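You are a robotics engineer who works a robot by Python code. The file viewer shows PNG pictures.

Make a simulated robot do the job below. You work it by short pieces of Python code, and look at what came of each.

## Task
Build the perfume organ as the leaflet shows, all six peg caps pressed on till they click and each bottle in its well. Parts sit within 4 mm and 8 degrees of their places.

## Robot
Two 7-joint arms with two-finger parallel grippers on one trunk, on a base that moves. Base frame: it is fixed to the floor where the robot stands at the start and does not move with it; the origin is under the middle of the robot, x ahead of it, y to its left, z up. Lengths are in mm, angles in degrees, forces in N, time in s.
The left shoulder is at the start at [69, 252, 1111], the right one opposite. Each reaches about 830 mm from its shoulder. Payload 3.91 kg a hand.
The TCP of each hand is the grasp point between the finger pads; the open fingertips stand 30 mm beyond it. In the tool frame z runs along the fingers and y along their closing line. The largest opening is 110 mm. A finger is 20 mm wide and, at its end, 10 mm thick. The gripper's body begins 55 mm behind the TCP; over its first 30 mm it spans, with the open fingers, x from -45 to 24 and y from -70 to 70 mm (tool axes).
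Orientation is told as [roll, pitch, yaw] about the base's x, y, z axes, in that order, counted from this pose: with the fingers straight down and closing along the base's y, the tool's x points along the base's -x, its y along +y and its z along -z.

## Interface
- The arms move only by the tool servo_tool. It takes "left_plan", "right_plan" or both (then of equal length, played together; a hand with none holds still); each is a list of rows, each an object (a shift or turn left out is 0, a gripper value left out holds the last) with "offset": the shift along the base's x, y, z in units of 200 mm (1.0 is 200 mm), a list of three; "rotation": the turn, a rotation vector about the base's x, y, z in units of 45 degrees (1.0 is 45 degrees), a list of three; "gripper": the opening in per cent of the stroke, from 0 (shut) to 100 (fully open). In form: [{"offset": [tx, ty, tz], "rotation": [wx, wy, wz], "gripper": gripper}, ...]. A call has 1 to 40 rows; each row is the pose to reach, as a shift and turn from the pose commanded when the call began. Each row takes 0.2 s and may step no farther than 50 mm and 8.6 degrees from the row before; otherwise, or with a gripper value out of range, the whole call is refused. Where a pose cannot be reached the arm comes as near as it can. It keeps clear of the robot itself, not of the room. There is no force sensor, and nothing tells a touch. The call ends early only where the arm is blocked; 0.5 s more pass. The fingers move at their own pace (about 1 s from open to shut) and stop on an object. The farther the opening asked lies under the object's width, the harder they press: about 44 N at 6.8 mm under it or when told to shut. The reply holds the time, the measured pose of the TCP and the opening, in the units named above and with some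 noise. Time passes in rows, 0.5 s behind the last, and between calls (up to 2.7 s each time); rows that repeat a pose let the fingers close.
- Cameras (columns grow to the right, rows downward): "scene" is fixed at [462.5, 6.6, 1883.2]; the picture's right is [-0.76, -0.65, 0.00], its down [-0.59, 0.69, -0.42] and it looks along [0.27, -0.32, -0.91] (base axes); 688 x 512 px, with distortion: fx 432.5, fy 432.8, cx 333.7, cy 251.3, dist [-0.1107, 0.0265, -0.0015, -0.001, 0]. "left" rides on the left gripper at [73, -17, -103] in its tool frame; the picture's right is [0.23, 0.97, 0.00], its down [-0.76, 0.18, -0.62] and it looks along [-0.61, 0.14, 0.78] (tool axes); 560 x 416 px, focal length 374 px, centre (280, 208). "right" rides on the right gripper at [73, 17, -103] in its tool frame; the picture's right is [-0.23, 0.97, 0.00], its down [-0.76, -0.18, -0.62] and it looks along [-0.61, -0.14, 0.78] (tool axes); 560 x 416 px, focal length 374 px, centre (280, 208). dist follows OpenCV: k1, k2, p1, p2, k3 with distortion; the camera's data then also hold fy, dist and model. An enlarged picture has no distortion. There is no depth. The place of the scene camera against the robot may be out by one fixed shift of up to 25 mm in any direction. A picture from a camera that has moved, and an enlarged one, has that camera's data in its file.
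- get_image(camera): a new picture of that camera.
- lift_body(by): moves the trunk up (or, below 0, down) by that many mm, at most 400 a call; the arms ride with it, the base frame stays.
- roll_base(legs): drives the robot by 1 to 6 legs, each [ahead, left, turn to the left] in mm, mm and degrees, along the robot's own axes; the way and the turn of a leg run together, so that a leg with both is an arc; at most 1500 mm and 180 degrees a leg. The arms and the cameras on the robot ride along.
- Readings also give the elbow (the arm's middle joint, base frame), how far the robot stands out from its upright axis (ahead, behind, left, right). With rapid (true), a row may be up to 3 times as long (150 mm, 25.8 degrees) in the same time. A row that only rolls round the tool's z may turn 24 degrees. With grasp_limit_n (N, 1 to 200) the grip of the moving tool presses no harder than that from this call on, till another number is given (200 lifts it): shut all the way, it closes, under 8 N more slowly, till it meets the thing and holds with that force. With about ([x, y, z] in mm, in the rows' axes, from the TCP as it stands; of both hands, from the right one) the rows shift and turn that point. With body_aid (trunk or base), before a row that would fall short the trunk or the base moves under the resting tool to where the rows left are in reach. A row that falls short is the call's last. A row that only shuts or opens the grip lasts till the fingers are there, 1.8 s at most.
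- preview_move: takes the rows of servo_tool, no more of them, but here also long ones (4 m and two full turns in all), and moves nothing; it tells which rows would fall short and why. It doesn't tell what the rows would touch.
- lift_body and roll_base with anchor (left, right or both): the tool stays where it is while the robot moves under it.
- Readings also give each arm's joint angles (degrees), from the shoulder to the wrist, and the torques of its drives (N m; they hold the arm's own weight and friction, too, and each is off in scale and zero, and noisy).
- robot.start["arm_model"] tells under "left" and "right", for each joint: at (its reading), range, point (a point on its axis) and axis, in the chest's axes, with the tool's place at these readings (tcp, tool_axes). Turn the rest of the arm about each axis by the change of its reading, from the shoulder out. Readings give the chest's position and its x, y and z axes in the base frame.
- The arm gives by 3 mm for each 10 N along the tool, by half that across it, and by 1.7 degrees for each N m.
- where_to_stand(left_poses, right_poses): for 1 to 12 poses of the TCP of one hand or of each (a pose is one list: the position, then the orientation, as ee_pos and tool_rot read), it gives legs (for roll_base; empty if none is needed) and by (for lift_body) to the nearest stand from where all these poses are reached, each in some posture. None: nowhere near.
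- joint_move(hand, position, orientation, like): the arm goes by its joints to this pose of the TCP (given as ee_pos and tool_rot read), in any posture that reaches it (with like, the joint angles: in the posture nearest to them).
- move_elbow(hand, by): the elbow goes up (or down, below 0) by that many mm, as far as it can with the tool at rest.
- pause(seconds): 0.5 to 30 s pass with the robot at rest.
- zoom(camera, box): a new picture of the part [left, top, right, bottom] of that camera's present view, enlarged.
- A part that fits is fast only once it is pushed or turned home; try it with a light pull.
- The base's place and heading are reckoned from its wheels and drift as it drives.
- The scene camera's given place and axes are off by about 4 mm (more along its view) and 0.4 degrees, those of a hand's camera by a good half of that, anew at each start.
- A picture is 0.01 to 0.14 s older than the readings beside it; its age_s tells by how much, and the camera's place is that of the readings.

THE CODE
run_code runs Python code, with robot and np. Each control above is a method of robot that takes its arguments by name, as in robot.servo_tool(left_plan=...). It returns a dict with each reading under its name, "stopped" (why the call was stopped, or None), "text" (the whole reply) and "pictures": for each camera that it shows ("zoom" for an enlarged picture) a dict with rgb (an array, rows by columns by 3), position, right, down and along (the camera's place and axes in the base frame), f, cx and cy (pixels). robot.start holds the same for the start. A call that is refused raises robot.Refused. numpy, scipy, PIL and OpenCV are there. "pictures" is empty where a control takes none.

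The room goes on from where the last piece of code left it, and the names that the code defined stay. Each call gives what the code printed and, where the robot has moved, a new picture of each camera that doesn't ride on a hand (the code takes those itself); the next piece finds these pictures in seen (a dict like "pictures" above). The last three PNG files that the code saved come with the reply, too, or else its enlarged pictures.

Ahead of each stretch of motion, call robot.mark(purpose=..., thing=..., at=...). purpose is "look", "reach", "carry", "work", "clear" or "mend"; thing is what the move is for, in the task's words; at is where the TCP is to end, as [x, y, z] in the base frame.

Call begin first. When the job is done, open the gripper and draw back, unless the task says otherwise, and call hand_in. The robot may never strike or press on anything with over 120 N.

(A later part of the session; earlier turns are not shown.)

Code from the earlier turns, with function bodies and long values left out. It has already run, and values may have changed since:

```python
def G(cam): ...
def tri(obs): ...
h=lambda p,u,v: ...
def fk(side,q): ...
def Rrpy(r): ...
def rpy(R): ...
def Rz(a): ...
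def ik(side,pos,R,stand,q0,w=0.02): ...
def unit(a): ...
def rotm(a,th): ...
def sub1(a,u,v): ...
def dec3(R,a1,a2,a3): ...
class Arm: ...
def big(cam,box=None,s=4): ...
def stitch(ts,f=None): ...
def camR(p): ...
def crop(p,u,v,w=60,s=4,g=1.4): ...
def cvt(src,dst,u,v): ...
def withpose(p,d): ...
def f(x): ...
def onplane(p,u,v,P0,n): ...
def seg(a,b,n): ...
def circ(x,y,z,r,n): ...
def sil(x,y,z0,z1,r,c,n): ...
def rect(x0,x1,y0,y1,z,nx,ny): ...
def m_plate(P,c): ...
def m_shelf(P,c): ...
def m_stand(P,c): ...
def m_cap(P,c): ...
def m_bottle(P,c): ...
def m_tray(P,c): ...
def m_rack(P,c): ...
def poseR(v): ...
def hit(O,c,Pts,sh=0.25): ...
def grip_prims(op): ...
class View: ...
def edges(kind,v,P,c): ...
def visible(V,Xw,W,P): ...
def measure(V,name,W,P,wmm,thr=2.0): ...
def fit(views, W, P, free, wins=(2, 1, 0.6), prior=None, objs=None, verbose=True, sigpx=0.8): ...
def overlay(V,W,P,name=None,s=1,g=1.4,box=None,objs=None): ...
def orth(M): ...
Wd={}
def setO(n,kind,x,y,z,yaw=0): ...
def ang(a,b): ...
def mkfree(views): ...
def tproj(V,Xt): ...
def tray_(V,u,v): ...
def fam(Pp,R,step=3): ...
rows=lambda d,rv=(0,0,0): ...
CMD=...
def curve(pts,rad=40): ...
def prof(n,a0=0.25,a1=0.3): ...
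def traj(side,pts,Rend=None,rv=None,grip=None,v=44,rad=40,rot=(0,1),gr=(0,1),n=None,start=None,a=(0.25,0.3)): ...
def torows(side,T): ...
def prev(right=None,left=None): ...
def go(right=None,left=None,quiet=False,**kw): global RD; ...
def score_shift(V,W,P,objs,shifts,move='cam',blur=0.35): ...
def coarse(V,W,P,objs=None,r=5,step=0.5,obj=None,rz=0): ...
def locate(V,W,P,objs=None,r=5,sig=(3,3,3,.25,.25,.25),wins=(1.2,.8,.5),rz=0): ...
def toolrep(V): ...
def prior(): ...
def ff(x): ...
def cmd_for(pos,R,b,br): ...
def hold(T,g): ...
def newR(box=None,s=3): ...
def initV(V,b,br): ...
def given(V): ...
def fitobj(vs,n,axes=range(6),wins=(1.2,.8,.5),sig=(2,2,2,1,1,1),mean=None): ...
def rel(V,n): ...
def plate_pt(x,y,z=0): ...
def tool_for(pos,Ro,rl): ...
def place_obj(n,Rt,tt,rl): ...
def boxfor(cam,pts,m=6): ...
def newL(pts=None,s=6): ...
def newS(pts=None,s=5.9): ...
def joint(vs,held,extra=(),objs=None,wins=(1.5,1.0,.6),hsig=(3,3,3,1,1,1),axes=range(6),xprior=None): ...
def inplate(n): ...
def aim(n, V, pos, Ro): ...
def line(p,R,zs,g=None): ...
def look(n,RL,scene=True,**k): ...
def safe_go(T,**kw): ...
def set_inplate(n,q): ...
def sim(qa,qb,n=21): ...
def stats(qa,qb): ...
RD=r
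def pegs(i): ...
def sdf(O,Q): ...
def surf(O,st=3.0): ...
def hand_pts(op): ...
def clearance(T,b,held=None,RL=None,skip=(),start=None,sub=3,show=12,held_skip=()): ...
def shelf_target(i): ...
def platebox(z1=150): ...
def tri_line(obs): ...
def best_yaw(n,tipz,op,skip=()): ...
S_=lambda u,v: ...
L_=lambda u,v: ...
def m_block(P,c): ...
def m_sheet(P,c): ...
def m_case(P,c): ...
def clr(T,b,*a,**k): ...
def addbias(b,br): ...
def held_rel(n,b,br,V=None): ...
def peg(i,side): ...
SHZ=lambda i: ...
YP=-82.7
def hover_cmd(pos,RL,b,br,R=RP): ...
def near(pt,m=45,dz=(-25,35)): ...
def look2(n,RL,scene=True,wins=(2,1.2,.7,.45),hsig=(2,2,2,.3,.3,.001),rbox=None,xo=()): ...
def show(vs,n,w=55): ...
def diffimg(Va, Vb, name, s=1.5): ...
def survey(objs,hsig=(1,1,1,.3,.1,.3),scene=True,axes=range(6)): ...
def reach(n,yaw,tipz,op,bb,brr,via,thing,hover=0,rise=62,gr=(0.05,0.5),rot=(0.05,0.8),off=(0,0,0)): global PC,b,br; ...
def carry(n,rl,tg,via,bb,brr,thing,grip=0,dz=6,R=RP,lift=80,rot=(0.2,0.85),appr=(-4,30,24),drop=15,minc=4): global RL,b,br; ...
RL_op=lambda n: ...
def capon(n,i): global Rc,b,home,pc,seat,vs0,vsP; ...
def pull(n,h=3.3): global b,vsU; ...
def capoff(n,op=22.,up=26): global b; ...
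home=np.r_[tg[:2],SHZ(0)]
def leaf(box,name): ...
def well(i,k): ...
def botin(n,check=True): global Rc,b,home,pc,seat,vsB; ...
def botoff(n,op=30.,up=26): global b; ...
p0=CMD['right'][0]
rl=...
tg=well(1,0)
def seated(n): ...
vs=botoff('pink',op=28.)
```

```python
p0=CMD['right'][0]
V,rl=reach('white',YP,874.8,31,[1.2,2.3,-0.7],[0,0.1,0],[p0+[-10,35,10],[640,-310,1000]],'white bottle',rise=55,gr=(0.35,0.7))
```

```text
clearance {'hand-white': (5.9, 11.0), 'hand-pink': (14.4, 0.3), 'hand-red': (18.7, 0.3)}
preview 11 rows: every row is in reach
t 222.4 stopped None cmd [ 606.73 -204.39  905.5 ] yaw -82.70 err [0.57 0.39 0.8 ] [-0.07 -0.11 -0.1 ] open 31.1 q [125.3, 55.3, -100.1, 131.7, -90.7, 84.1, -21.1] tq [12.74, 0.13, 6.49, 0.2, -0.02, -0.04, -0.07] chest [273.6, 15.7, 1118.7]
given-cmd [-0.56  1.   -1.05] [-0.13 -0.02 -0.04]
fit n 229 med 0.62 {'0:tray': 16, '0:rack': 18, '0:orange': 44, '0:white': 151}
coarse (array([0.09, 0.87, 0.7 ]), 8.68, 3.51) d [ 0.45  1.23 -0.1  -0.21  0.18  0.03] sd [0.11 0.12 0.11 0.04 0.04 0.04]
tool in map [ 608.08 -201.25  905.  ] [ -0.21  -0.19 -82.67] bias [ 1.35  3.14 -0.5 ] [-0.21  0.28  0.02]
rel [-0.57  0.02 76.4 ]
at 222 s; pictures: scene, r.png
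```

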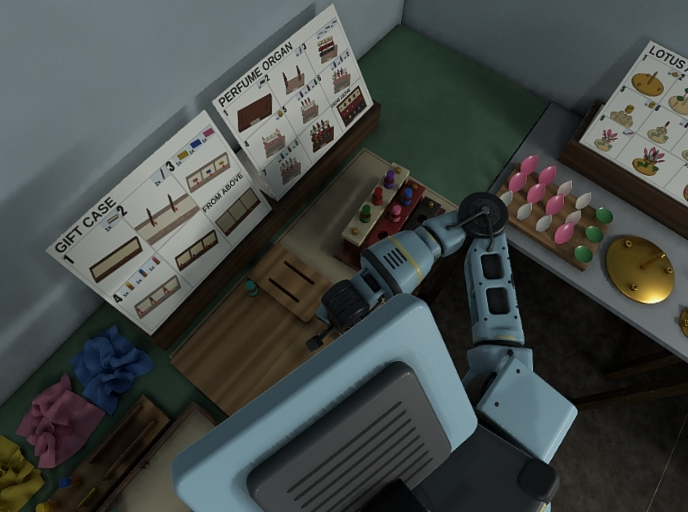

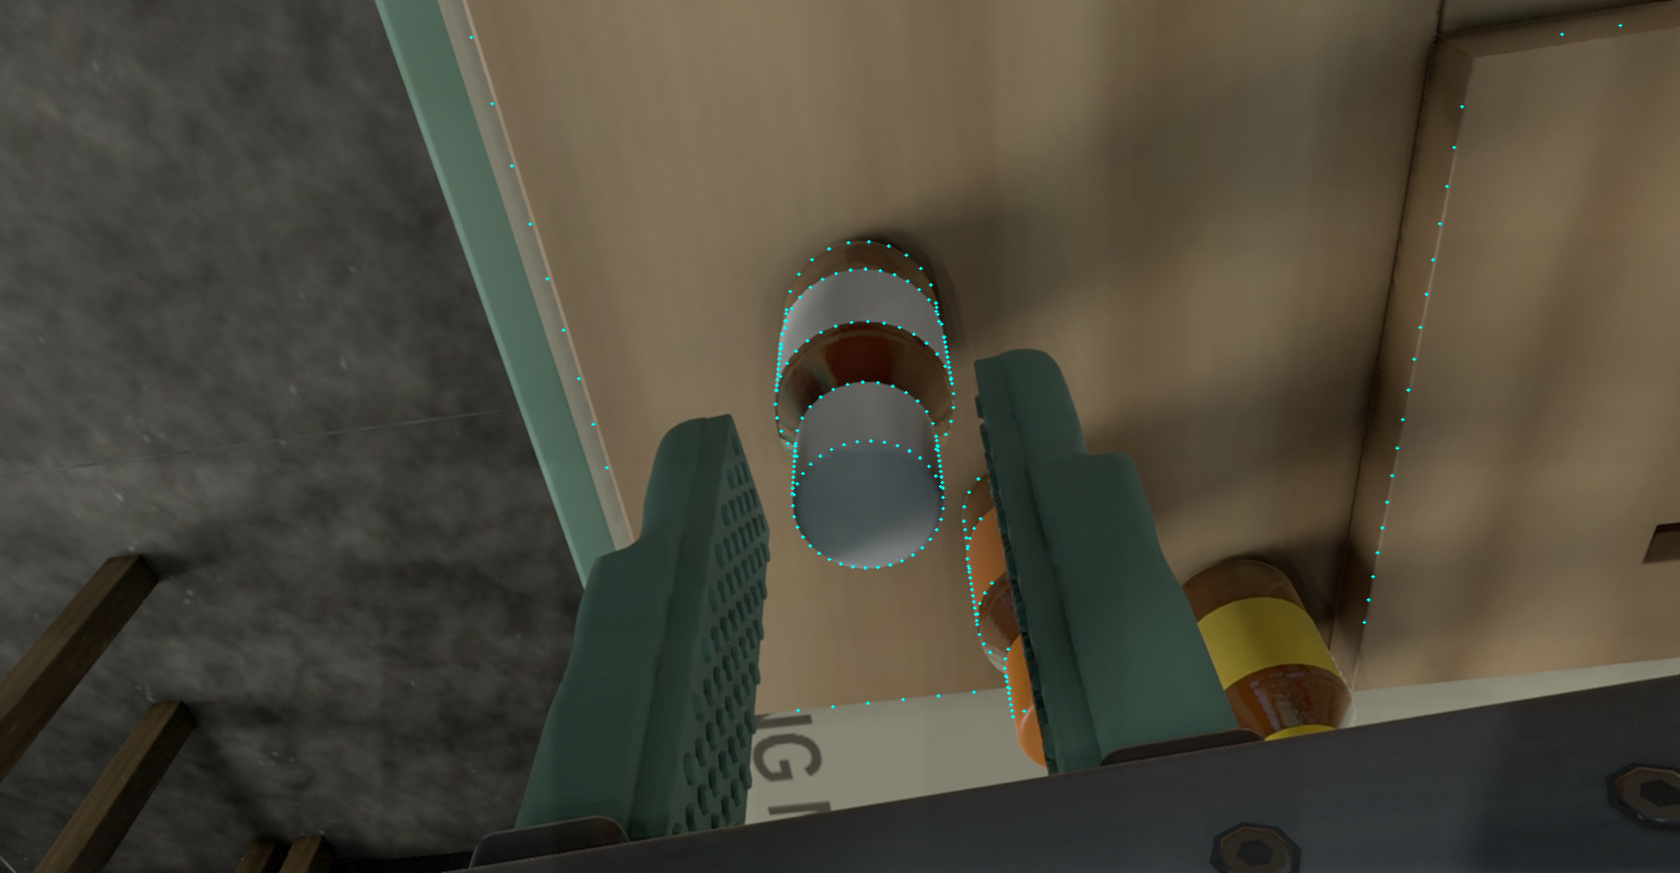

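```python
tg=well(1,1); print(tg)
vs=carry('white',rl,tg,[[640,-350,1035]],[1.3,4.4,-1.9],[-0.2,0.05,0.0],'white bottle',grip=15,dz=6,lift=110,appr=(-14,16,34),drop=16)
show(vs,'white',w=75)
```

```text
[ 683.24 -443.53  912.15]
clearance {'held-tray': (3.5, 0.3), 'held-shR': (6.0, 11.0), 'held-shC': (16.5, 11.0), 'held-c3': (19.3, 9.3), 'hand-shC': (19.6, 11.0), 'hand-green': (20.2, 11.0)}
preview 11 rows: every row is in reach
t 223.1 stopped None cmd [ 606.73 -204.39  905.5 ] yaw -82.70 err [0.57 0.39 0.7 ] [-0.07 -0.11 -0.1 ] open 18.4 q [125.3, 55.4, -100.0, 131.7, -90.7, 84.0, -21.1] tq [12.12, 0.14, 6.58, 0.2, -0.05, -0.03, -0.01] chest [273.6, 15.6, 1118.7]
t 225.7 stopped None cmd [ 681.72 -447.38  996.15] yaw -82.70 err [ 0.08 -0.52 -1.05] [ 0.01 -0.02  0.1 ] open 18.4 q [131.6, 76.7, -92.0, 102.0, -84.8, 99.3, -71.4] tq [10.65, -2.01, 7.6, -0.36, -0.11, -0.08, -0.02] chest [273.7, 15.7, 1119.8]
given-cmd [-1.79 -0.66 -0.59] [-0.01  0.06  0.03]
(array([-1.05, -0.39,  1.32]), 8.28, 3.9)
fit n 3078 med 0.52 
right moved [ 0.24 -0.4  -0.95  0.05  0.02  0.03]
left moved [ 0.28 -0.35  0.59  0.04 -0.   -0.04]
scene moved [-0.08  0.08 -0.24 -0.    0.01  0.01]
white [ 681.94 -443.79  919.09    0.3     0.49    0.  ] moved [-0.26  0.13 -0.38  0.3   0.49  0.  ] sd [0.04 0.05 0.05 0.08 0.09]
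tool in map [ 682.22 -443.69  994.56] [ -0.02   0.05 -82.67] bias [ 0.5   3.7  -1.59] [-0.15  0.07  0.03]
rel [-0.13 -0.27 75.47] obj-target [-1.31 -0.26  6.94]
at 226 s; pictures: scene, m.png
```

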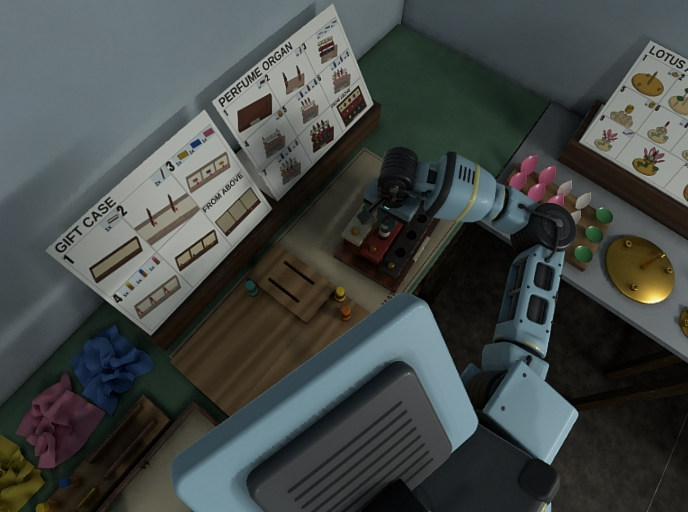

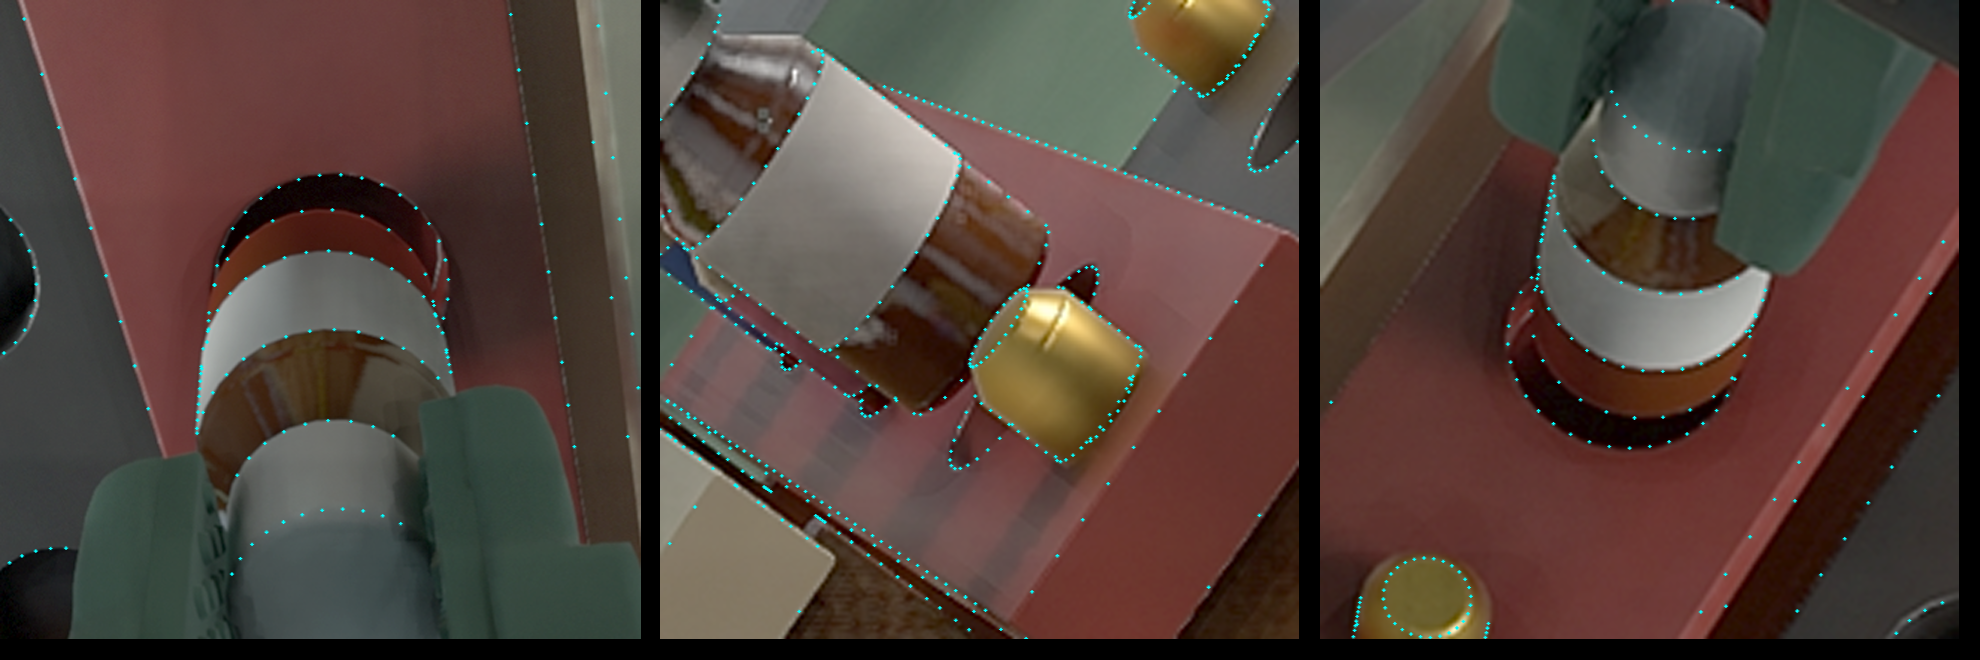

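```python
Wd['white'][1][0]+=0.5; Wd['white'][1][1]+=0.2
ok=botin('white',check=False)
assert seated('white')
vs=botoff('white',op=28.)
```

```text
preview 7 rows: every row is in reach
t 227.3 stopped None cmd [ 682.53 -447.32  978.41] yaw -82.70 err [-0.13 -0.18  0.19] [-0.06 -0.23 -0.  ] open 18.4 q [130.0, 76.8, -94.0, 102.4, -85.9, 96.1, -71.5] tq [10.11, -1.8, 7.48, 0.09, -0.06, -0.01, -0.02] chest [272.2, 15.2, 1124.3]
given-cmd [-0.66 -0.51  1.01] [-0.07 -0.06 -0.03]
(array([0.54, 0.36, 0.91]), 8.68, 4.38)
fit n 2968 med 0.56 
right moved [-0.2   0.26 -0.05 -0.11 -0.11 -0.03]
left moved [ 0.13 -0.34  0.59  0.02 -0.03 -0.05]
scene moved [-0.06  0.09 -0.16 -0.    0.01  0.  ]
white [ 683.38 -443.54  902.35    0.04    0.45    0.  ] moved [ 0.09 -0.18  0.09 -0.01  0.43  0.  ] sd [0.06 0.07 0.06 0.1  0.11]
DOWN bottle-home [ 0.13 -0.02 -9.8 ] [0.04 0.45 0.  ] rel [-0.24 -0.31 75.47]
t 228.7 stopped None cmd [ 682.53 -447.32 1004.41] yaw -82.70 err [ 0.37  0.52 -0.51] [-0.06 -0.23 -0.  ] open 28.1 q [131.8, 76.2, -91.9, 101.5, -84.7, 99.8, -71.4] tq [10.57, -3.11, 7.29, -0.36, -0.04, -0.08, -0.05] chest [272.4, 15.0, 1124.2]
fit n 3364 med 0.53 
right moved [-0.44  0.56  0.54 -0.03 -0.08 -0.05]
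left moved [ 0.36 -0.47  0.64  0.04  0.01 -0.05]
scene moved [-0.08  0.08 -0.23 -0.    0.01  0.  ]
white [ 683.33 -443.62  902.3    -0.26    0.26    0.  ] moved [-0.04 -0.08 -0.05 -0.3  -0.19  0.  ] sd [0.04 0.07 0.05 0.1  0.05]
LEFT bottle-home [ 0.09 -0.09 -9.85] [-0.26  0.26  0.  ]
at 229 s; pictures: scene, m.png
```

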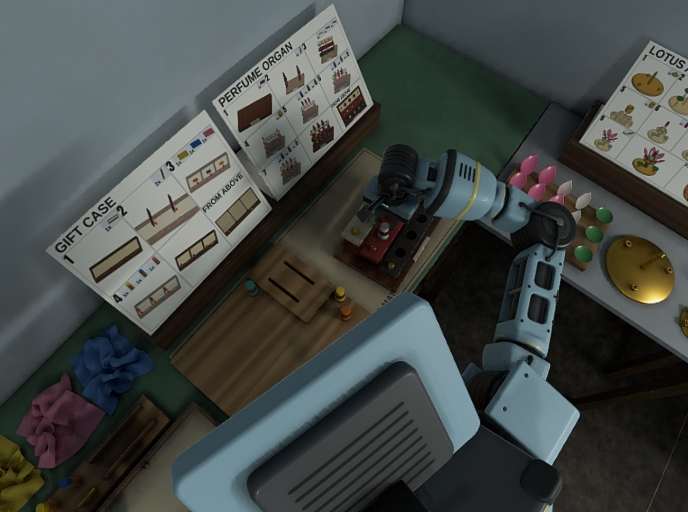

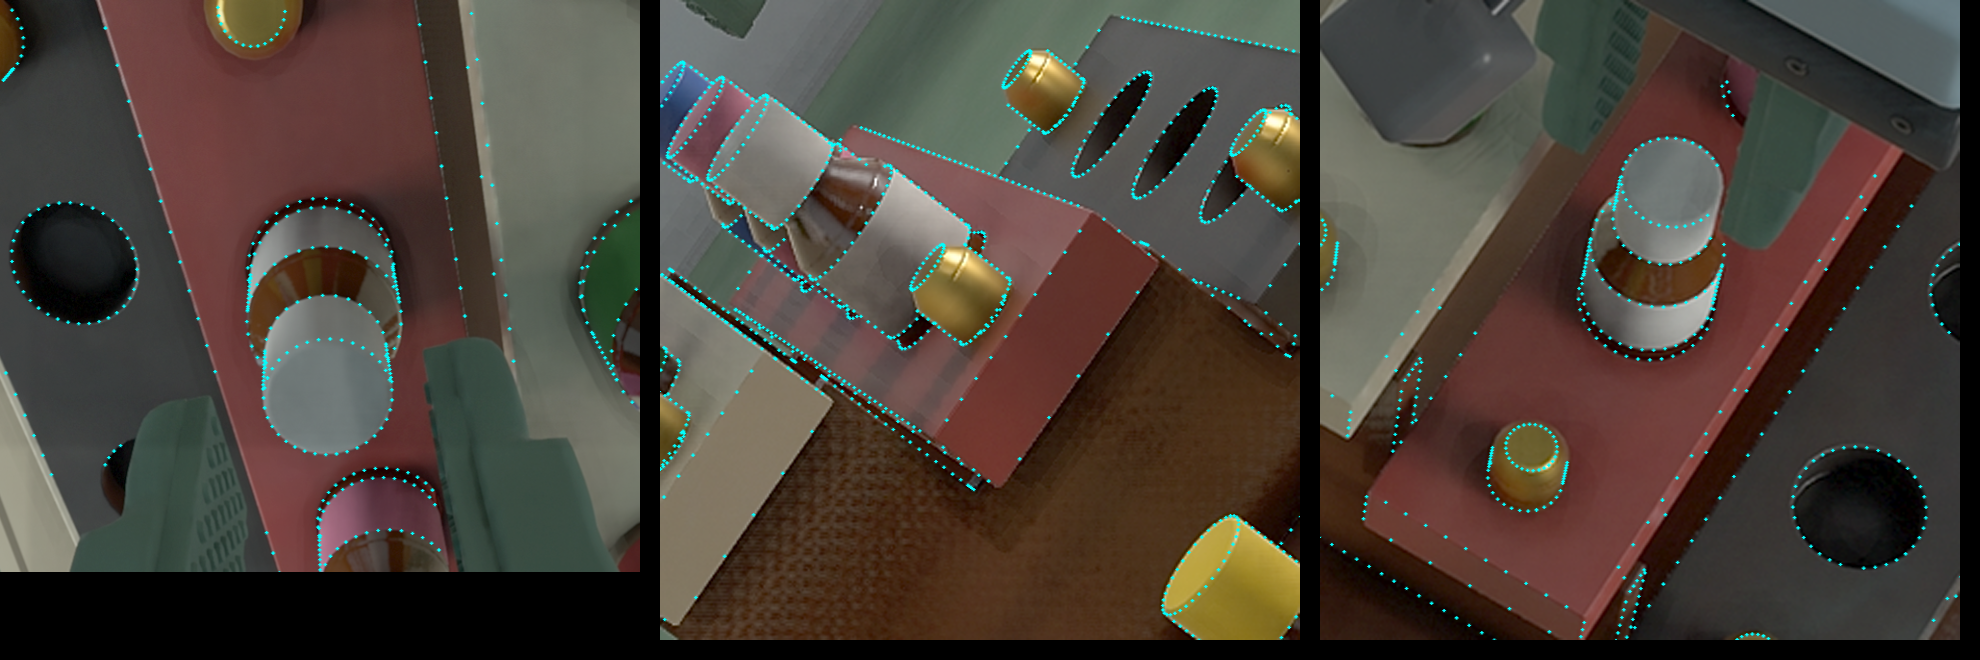

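```python
p0=CMD['right'][0]
V,rl=reach('teal',YP,874.8,31,[0.1,3.3,-1.4],[0.1,0.1,0],[p0+[-6,35,18],[690,-330,1030]],'teal bottle',rise=55,gr=(0.35,0.7))
print(RD['right_elbow'])
```

```text
clearance {'hand-teal': (5.9, 13.0), 'hand-white': (13.3, 0.3), 'hand-green': (17.4, 0.3)}
preview 13 rows: every row is in reach
t 231.6 stopped None cmd [ 852.66 -145.58  906.2 ] yaw -82.70 err [ 1.14 -0.52  0.1 ] [-0.09 -0.02  0.1 ] open 31.1 q [120.0, 22.2, -95.9, 65.6, -86.8, 85.6, -53.9] tq [20.31, -0.07, 6.76, -0.56, -0.1, -0.13, -0.01] chest [271.7, 15.3, 1122.9]
given-cmd [ 0.19 -0.25 -0.35] [ 0.06  0.03 -0.15]
fit n 198 med 0.66 {'0:tray': 7, '0:rack': 16, '0:yellow': 9, '0:orange': 14, '0:teal': 152}
coarse (array([ 0.9 , -1.01,  0.42]), 7.94, 3.46) d [ 0.55 -0.91  1.05  0.06 -0.01  0.04] sd [0.1  0.14 0.13 0.05 0.04 0.02]
tool in map [ 853.4  -143.09  905.77] [  0.02   0.05 -82.66] bias [ 0.73  2.49 -0.43] [0.16 0.09 0.04]
rel [ 0.82 -0.55 77.17]
[610.9, -334.3, 1115.8]
at 232 s; pictures: scene, r.png
```

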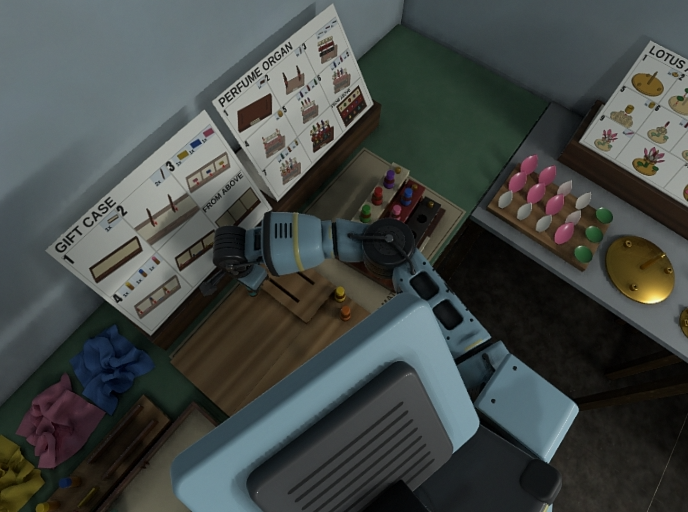

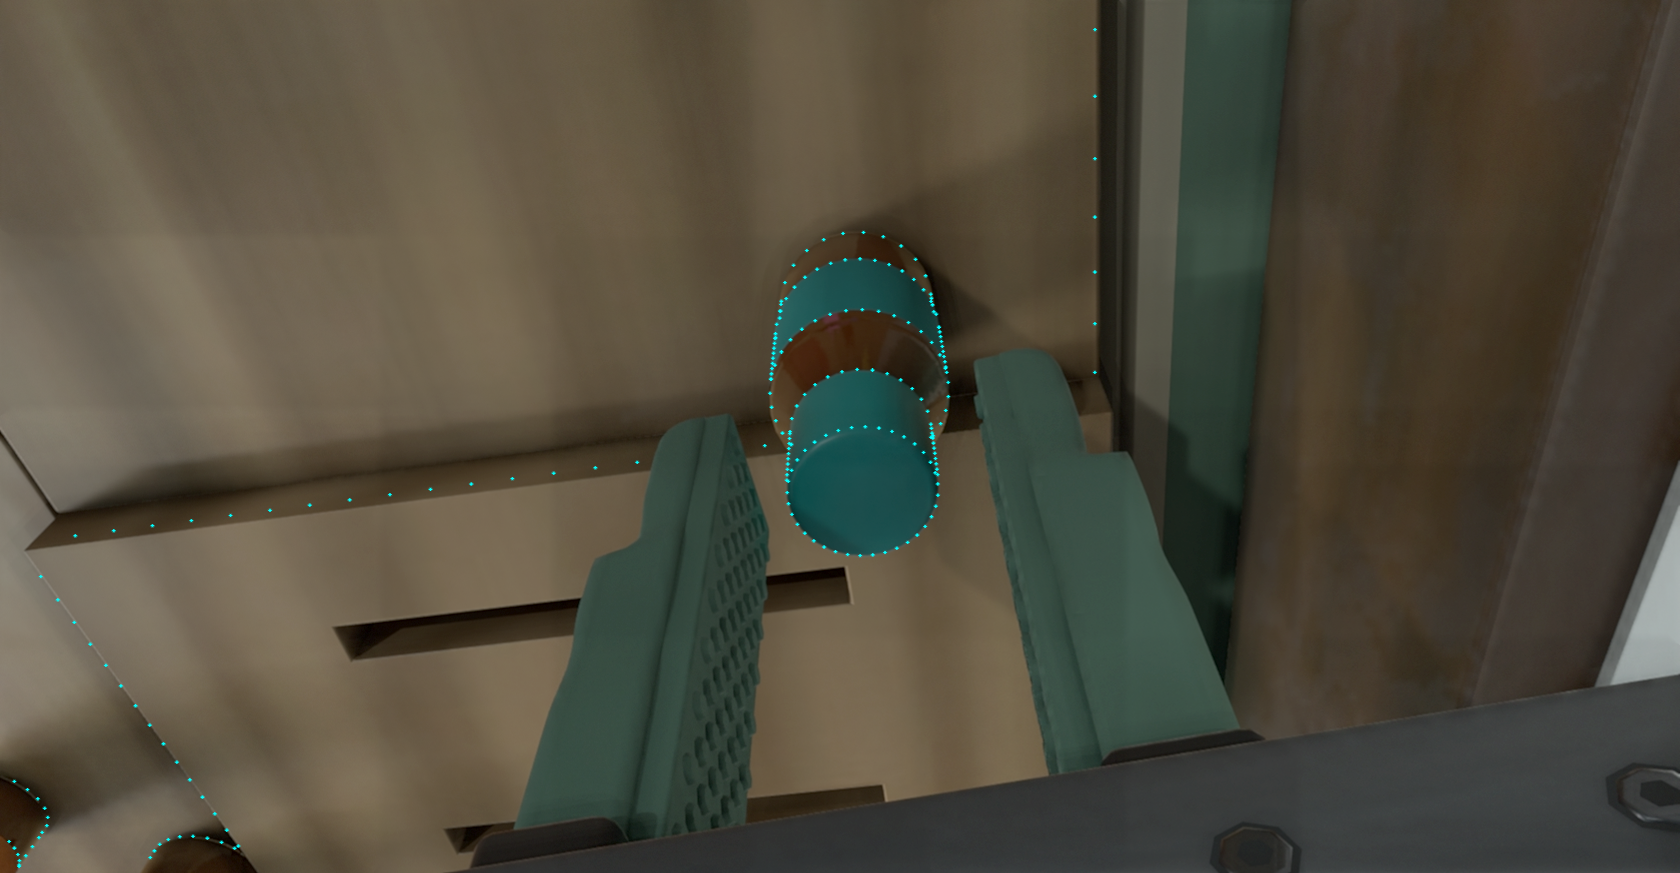

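```python
tg=well(0,-1); print(tg)
vs=carry('teal',rl,tg,[[615,-345,1015]],[1.6,4.6,-1.7],[-0.25,0,0.0],'teal bottle',grip=15,dz=6,lift=105,appr=(-7,30,32),drop=16)
show(vs,'teal',w=75)
```

```text
[ 644.04 -564.94  877.2 ]
clearance {'held-tray': (2.2, 0.3), 'held-shK': (5.9, 19.0), 'held-rack': (7.2, 1.0), 'held-shR': (17.1, 19.0), 'hand-shR': (20.5, 19.0), 'hand-blue': (20.9, 19.0)}
preview 19 rows: every row is in reach
t 232.4 stopped None cmd [ 852.66 -145.58  906.2 ] yaw -82.70 err [ 1.14 -0.32 -0.1 ] [-0.07 -0.12  0.1 ] open 18.1 q [120.0, 22.2, -95.9, 65.7, -86.8, 85.6, -53.8] tq [20.8, 0.65, 6.85, -0.25, -0.04, -0.07, 0.0] chest [271.6, 15.3, 1122.9]
t 236.7 stopped None cmd [ 642.39 -570.37  961.77] yaw -82.70 err [-0.29  0.17  0.23] [0.05 0.04 0.1 ] open 18.1 q [126.4, 87.6, -91.2, 92.5, -89.2, 96.4, -92.3] tq [9.17, -1.2, 8.17, 0.47, -0.09, 0.01, 0.05] chest [271.7, 15.5, 1122.5]
given-cmd [-1.06  0.36 -0.2 ] [0.01 0.1  0.08]
(array([-0.54, -0.4 ,  0.21]), 8.71, 4.07)
fit n 4053 med 0.52 
right moved [ 0.03 -0.14  0.13  0.1   0.06  0.03]
left moved [ 0.42 -0.35  0.7   0.05  0.02 -0.04]
scene moved [ 0.05 -0.01 -0.53  0.01  0.01 -0.01]
teal [ 642.38 -565.13  884.14    0.21    0.92    0.  ] moved [-1.11  0.21  0.73  0.21  0.92  0.  ] sd [0.04 0.06 0.06 0.09 0.09]
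tool in map [ 643.4  -566.13  960.27] [ -0.05   0.11 -82.67] bias [ 1.01  4.24 -1.5 ] [-0.15  0.06  0.03]
rel [ 0.97 -0.82 76.14] obj-target [-1.65 -0.19  6.94]
at 237 s; pictures: scene, m.png
```

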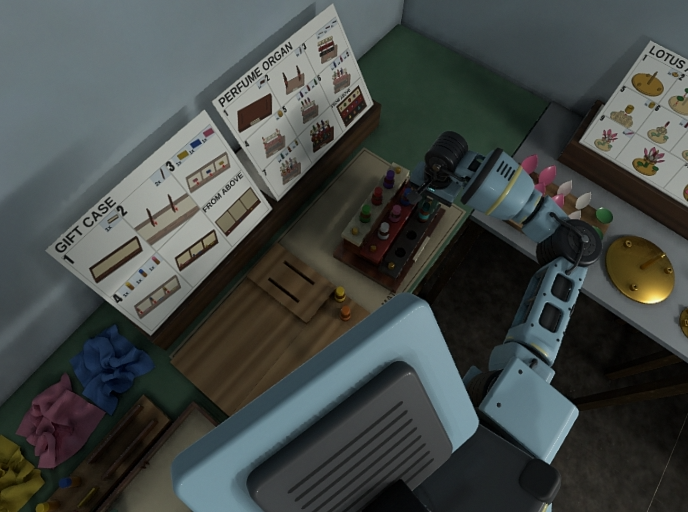

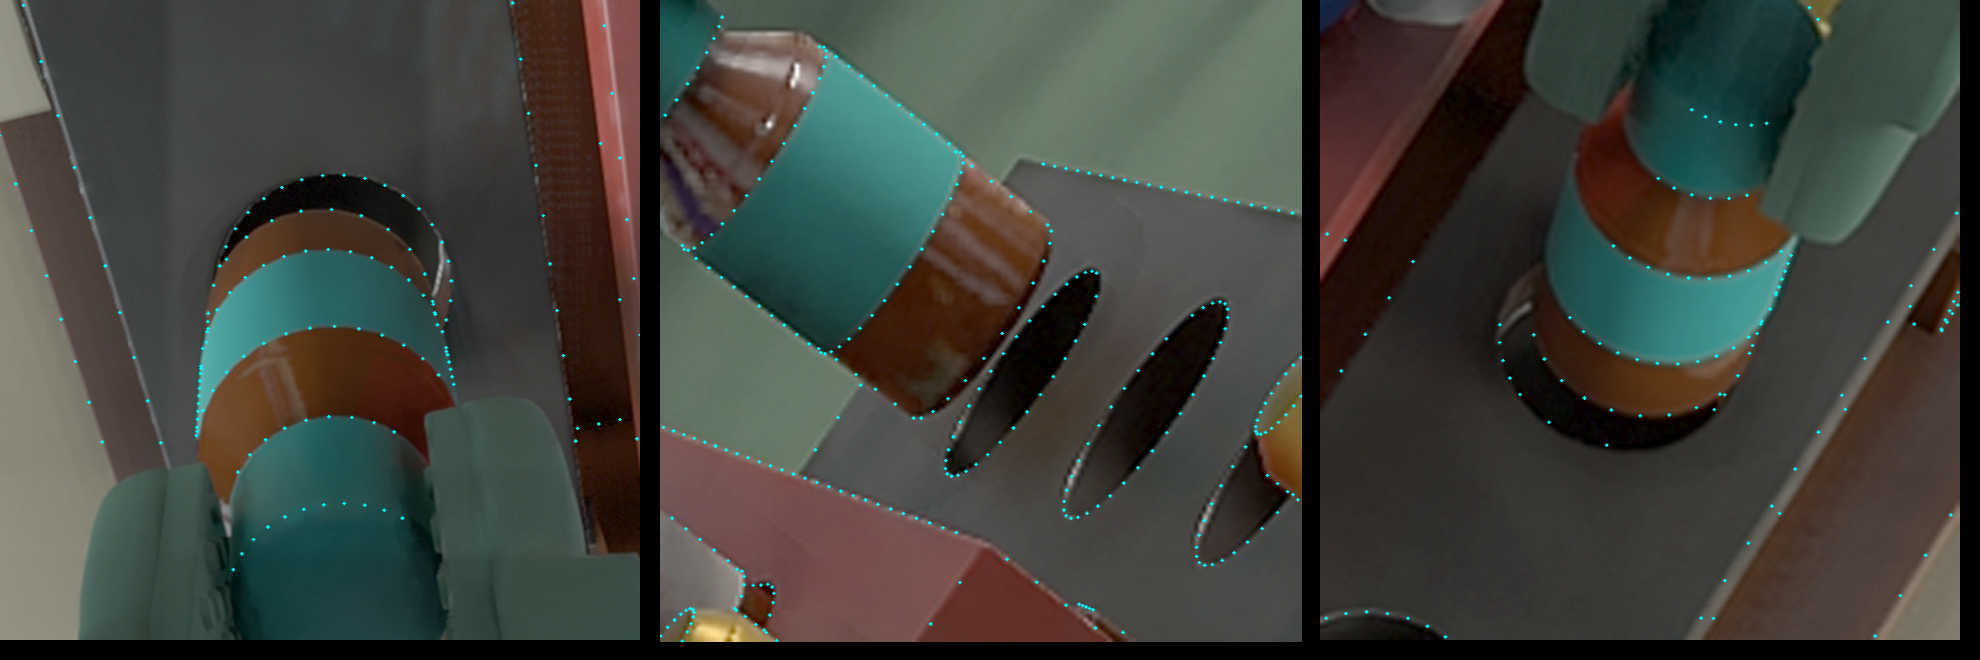

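```python
Wd['teal'][1][0]+=0.35; Wd['teal'][1][1]+=0.1
ok=botin('teal',check=False)
assert seated('teal')
vs=botoff('teal',op=28.)
best_yaw('orange',874.8,31)
```

```text
preview 7 rows: every row is in reach
t 238.2 stopped None cmd [ 643.69 -570.27  944.03] yaw -82.70 err [ 1.41 -0.23  0.97] [-0.04 -0.07 -0.  ] open 18.1 q [124.5, 87.5, -92.0, 92.4, -89.4, 93.5, -92.3] tq [7.79, -0.73, 7.63, 0.37, -0.06, -0.07, -0.02] chest [271.6, 15.6, 1122.6]
given-cmd [-1.49 -0.09  1.19] [-0.03  0.07 -0.07]
(array([ 0.99, -0.14,  1.12]), 8.94, 4.27)
fit n 3984 med 0.54 
right moved [-0.34  0.24 -0.02  0.   -0.03 -0.01]
left moved [ 0.53 -0.32  0.66  0.04  0.02 -0.05]
scene moved [ 0.06 -0.06 -0.53  0.01  0.01 -0.02]
teal [ 644.38 -564.99  867.51    0.15    1.08   -0.  ] moved [-0.29  0.18 -0.01  0.05  1.02  0.  ] sd [0.06 0.07 0.07 0.1  0.11]
DOWN bottle-home [ 0.35 -0.06 -9.69] [ 0.15  1.08 -0.  ] rel [ 0.91 -0.87 76.12]
t 239.4 stopped None cmd [ 643.69 -570.27  970.03] yaw -82.70 err [-0.29  0.37  0.07] [-0.04 -0.07 -0.  ] open 28.1 q [126.0, 87.2, -89.4, 92.1, -89.2, 97.7, -92.3] tq [8.94, -2.22, 8.01, -0.18, -0.05, 0.09, -0.01] chest [271.6, 15.6, 1122.5]
fit n 4243 med 0.53 
right moved [-0.3   0.24 -0.15 -0.03 -0.01 -0.06]
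left moved [ 0.4  -0.2   0.65  0.03  0.01 -0.05]
scene moved [ 0.06  0.04 -0.53  0.    0.01 -0.01]
teal [ 644.06 -565.04  867.21   -0.07    0.55   -0.  ] moved [-0.32 -0.04 -0.3  -0.23 -0.53  0.  ] sd [0.04 0.07 0.06 0.09 0.06]
LEFT bottle-home [ 0.02 -0.1  -9.99] [-0.07  0.55 -0.  ]
orange -180:21 -170:17 -160:14 -150:12 -140:12 -130:13 -120:13 -110:12 -100:12 -90:13 -80:17 -70:21 -60:25 -50:28 -40:30 -30:31 -20:28 -10:25 0:21 10:17
at 239 s; pictures: scene, m.png
```

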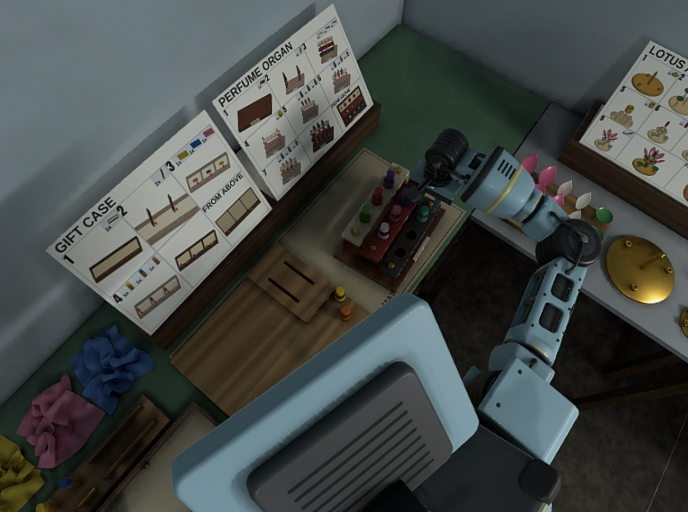

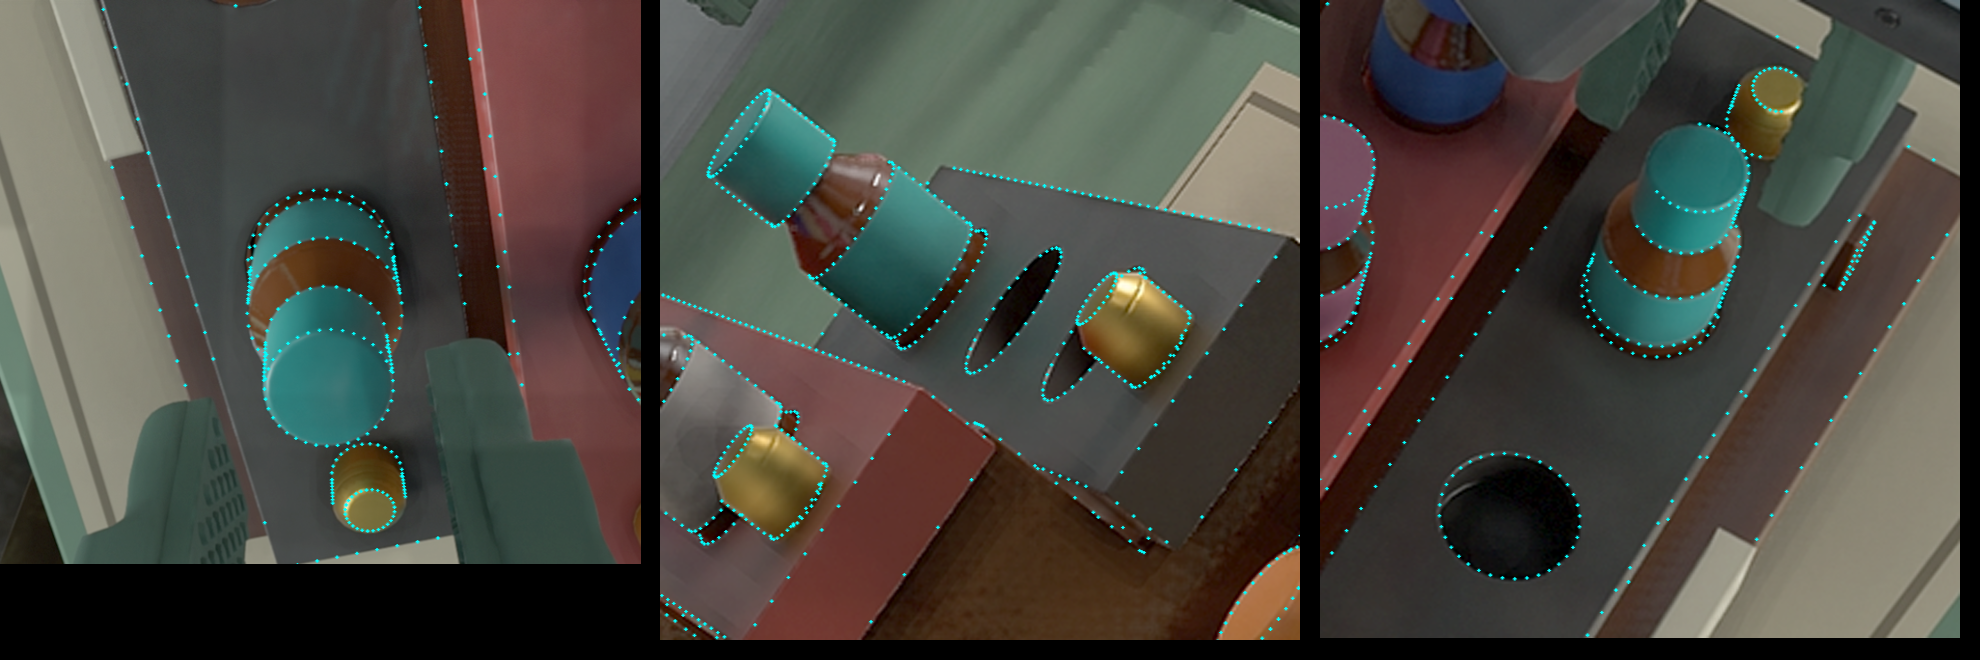

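```python
p0=CMD['right'][0]
V,rl=reach('orange',YP,874.8,31,[1.4,3.0,-0.6],[-0.1,0.15,0],[p0+[-10,35,10],[615,-370,980]],'orange bottle',rise=55,gr=(0.5,0.75))
```

```text
clearance {'hand-orange': (5.8, 10.0), 'hand-teal': (14.5, 0.3), 'hand-yellow': (15.6, 11.0), 'hand-blue': (17.5, 0.3)}
preview 11 rows: every row is in reach
t 242.0 stopped None cmd [ 635.11 -247.55  905.4 ] yaw -82.70 err [0.89 1.95 1.2 ] [-0.27 -0.07 -0.  ] open 31.3 q [119.2, 60.9, -92.9, 126.2, -91.8, 87.8, -31.8] tq [12.16, 0.99, 6.97, 0.29, 0.01, -0.09, -0.08] chest [274.1, 15.8, 1119.8]
given-cmd [-0.39  0.96 -0.03] [-0.18 -0.09 -0.1 ]
fit n 191 med 0.57 {'0:tray': 13, '0:rack': 24, '0:yellow': 4, '0:orange': 150}
coarse (array([0.09, 0.87, 0.7 ]), 8.18, 2.94) d [ 0.36  2.07  0.98 -0.25  0.12 -0.11] sd [0.13 0.15 0.1  0.05 0.03 0.05]
tool in map [ 636.52 -242.93  906.12] [ -0.15  -0.23 -82.81] bias [1.4  4.62 0.72] [-0.35  0.27 -0.11]
rel [-1.29 -0.   77.53]
at 242 s; pictures: scene, r.png
```

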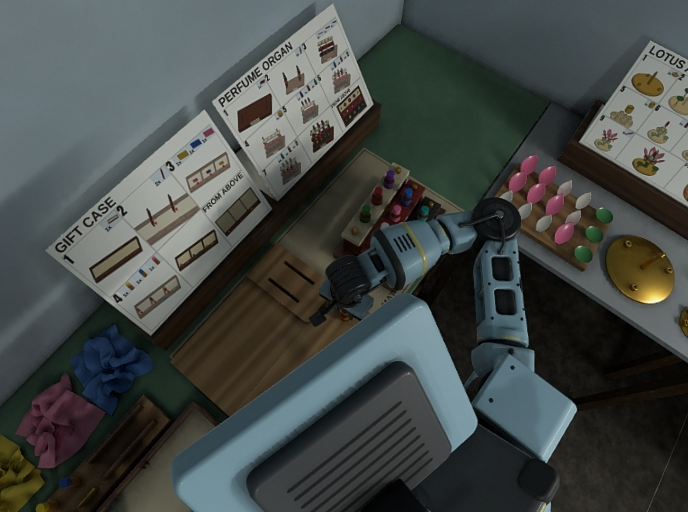

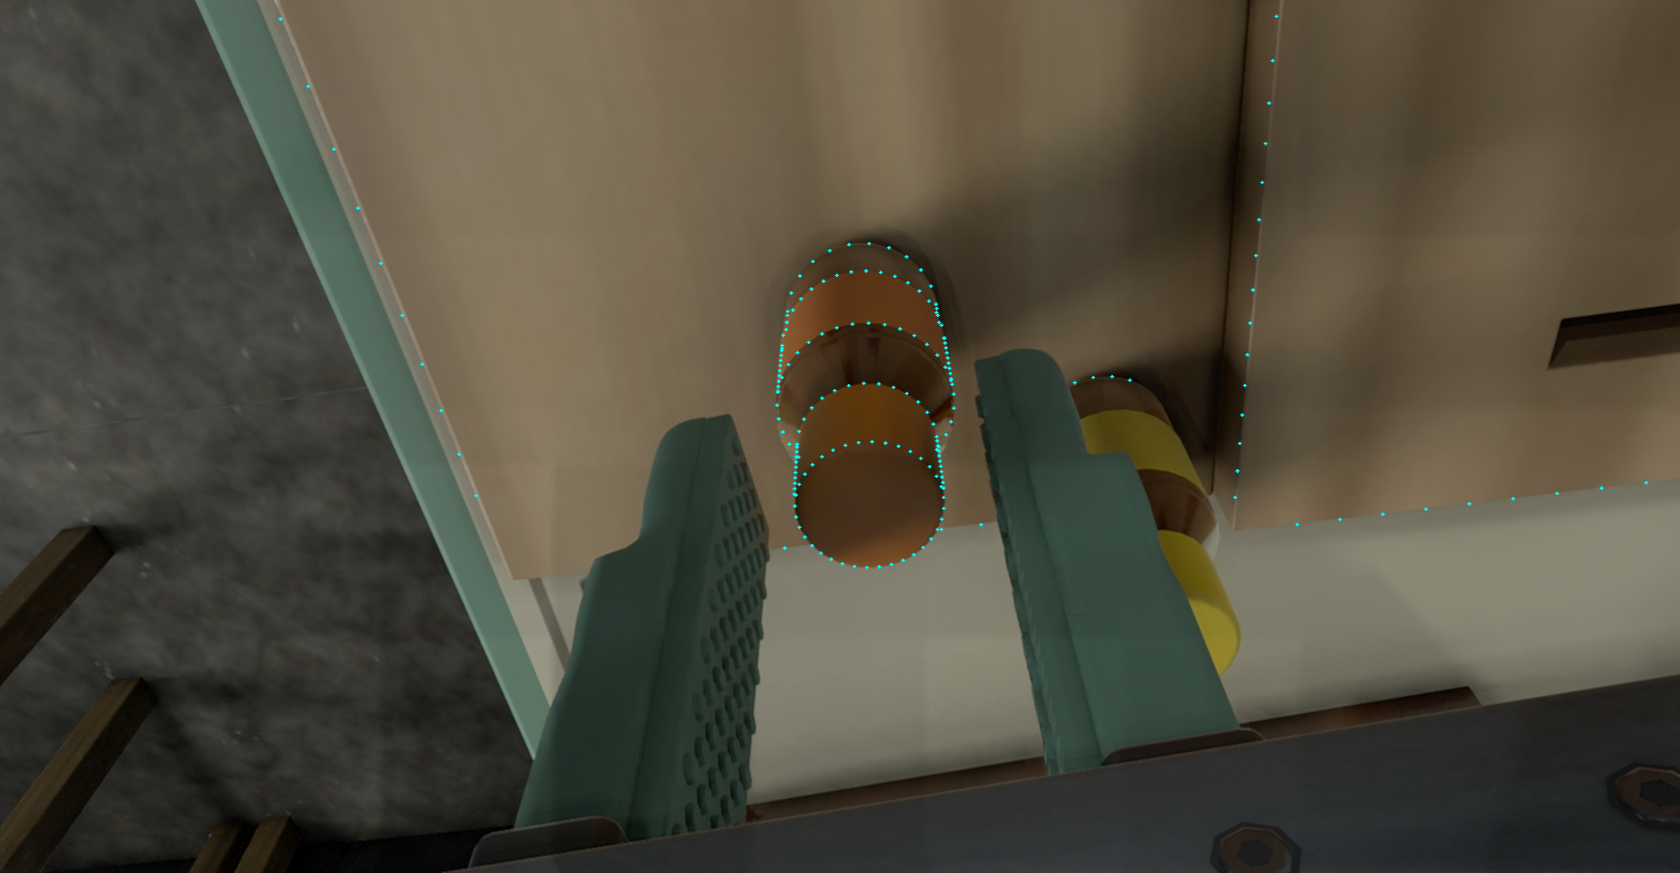

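```python
tg=well(0,0); print(tg)
vs=carry('orange',rl,tg,[[616,-390,1005]],[1.0,4.6,-1.3],[-0.2,0.05,0.0],'orange bottle',grip=15,dz=6,lift=92,appr=(-6,28,32),drop=16)
show(vs,'orange',w=75)
```

```text
[ 636.58 -507.69  877.2 ]
clearance {'held-tray': (2.7, 0.3), 'held-shK': (6.0, 11.0), 'held-shR': (16.8, 11.0), 'hand-yellow': (20.0, 0.3), 'hand-shR': (20.7, 11.0), 'hand-pink': (20.9, 11.0)}
preview 11 rows: every row is in reach
t 242.8 stopped None cmd [ 635.11 -247.55  905.4 ] yaw -82.70 err [0.79 1.85 1.3 ] [-0.27 -0.07 -0.  ] open 18.3 q [119.2, 60.9, -92.9, 126.2, -91.8, 87.7, -31.8] tq [12.46, 0.66, 6.84, 0.3, -0.04, -0.03, -0.02] chest [274.0, 15.8, 1119.8]
t 245.5 stopped None cmd [ 635.26 -511.03  961.73] yaw -82.70 err [ 0.54 -0.17 -0.93] [-0.08 -0.14 -0.  ] open 18.3 q [120.2, 87.9, -84.6, 103.9, -88.2, 96.2, -81.1] tq [8.22, -0.24, 7.91, -0.18, -0.02, -0.03, -0.05] chest [272.5, 16.6, 1122.1]
given-cmd [-0.39 -0.95 -1.5 ] [-0.09 -0.2   0.  ]
(array([ 0.86, -1.42, -0.49]), 8.55, 4.01)
fit n 3637 med 0.56 
right moved [-0.03  0.25 -0.23  0.03 -0.03 -0.14]
left moved [ 0.54 -0.32  1.12  0.07  0.01 -0.06]
scene moved [ 0.04 -0.02 -0.52  0.01  0.01 -0.01]
orange [ 636.92 -508.07  883.14    0.33    0.23    0.  ] moved [-0.52  1.04  0.43  0.33  0.23  0.  ] sd [0.05 0.06 0.06 0.08 0.09]
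tool in map [ 636.95 -507.53  959.66] [  0.03   0.02 -82.84] bias [ 1.69  3.5  -2.06] [-0.17  0.02 -0.14]
rel [-0.56 -0.14 76.53] obj-target [ 0.35 -0.38  5.94]
at 245 s; pictures: scene, m.png
```

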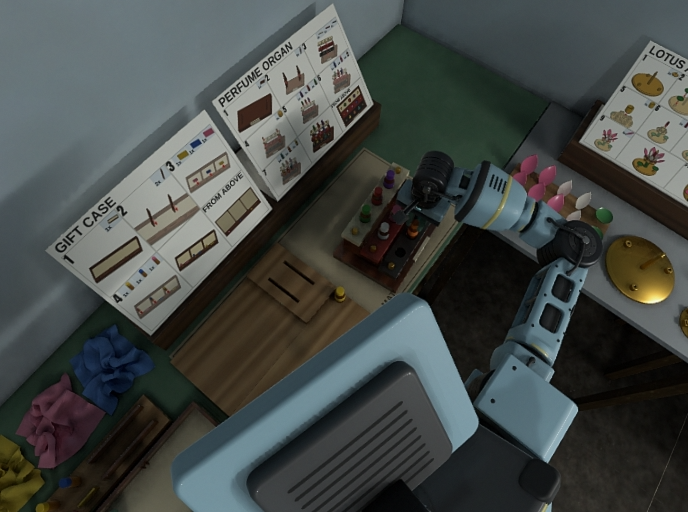

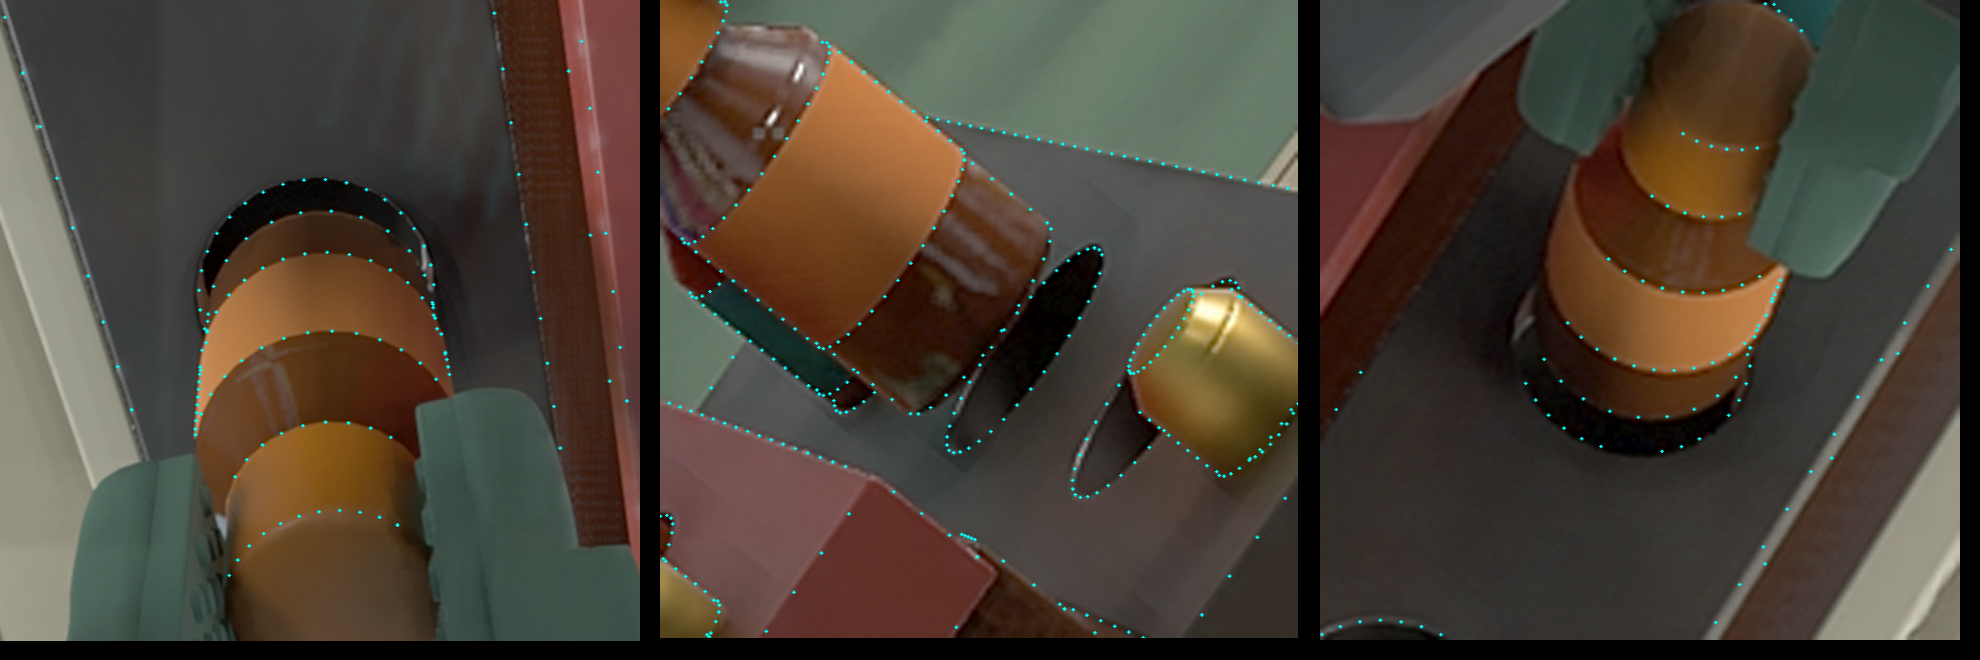

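```python
Wd['orange'][1][1]+=0.3
ok=botin('orange',check=False)
assert seated('orange')
vs=botoff('orange',op=28.)
best_yaw('yellow',874.8,31)
```

```text
preview 7 rows: every row is in reach
t 247.1 stopped None cmd [ 634.92 -510.95  944.99] yaw -82.70 err [0.58 0.95 0.21] [ 0.02 -0.12 -0.  ] open 18.3 q [118.4, 88.2, -85.5, 104.3, -88.9, 93.7, -81.0] tq [7.92, 1.06, 7.76, 0.31, -0.05, -0.08, 0.0] chest [272.5, 16.6, 1122.1]
given-cmd [-1.26  0.99 -0.38] [ 0.02 -0.   -0.11]
(array([0.54, 0.36, 0.91]), 9.03, 4.23)
fit n 3541 med 0.55 
right moved [0.03 0.05 0.32 0.07 0.11 0.01]
left moved [ 0.63 -0.38  1.    0.06  0.03 -0.06]
scene moved [ 0.03 -0.01 -0.44  0.01  0.01 -0.01]
orange [ 636.86 -507.5   867.56    0.16    0.32    0.  ] moved [-0.25  0.12  0.25  0.13  0.35  0.  ] sd [0.06 0.07 0.06 0.09 0.1 ]
DOWN bottle-home [ 0.29  0.18 -9.64] [0.16 0.32 0.  ] rel [-0.72 -0.1  76.5 ]
t 248.5 stopped None cmd [ 634.92 -510.95  970.99] yaw -82.70 err [-0.02 -0.75  0.21] [ 0.02 -0.12 -0.  ] open 28.2 q [120.1, 87.8, -82.7, 103.8, -87.8, 98.0, -81.0] tq [8.37, -0.38, 7.51, -0.32, 0.0, 0.0, -0.02] chest [272.5, 16.7, 1122.1]
fit n 3899 med 0.54 
right moved [ 0.08 -0.18  0.42  0.07  0.05  0.03]
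left moved [ 0.45 -0.48  0.92  0.05  0.01 -0.05]
scene moved [ 0.04  0.01 -0.5   0.    0.01 -0.01]
orange [ 636.91 -507.49  867.28   -0.1     0.29    0.  ] moved [ 0.05  0.02 -0.29 -0.25 -0.03  0.  ] sd [0.04 0.07 0.06 0.09 0.05]
LEFT bottle-home [ 0.33  0.2  -9.92] [-0.1   0.29  0.  ]
yellow -180:37 -170:36 -160:36 -150:35 -140:35 -130:35 -120:35 -110:35 -100:35 -90:35 -80:35 -70:35 -60:35 -50:35 -40:35 -30:35 -20:35 -10:36 0:37 10:36
at 249 s; pictures: scene, m.png
```

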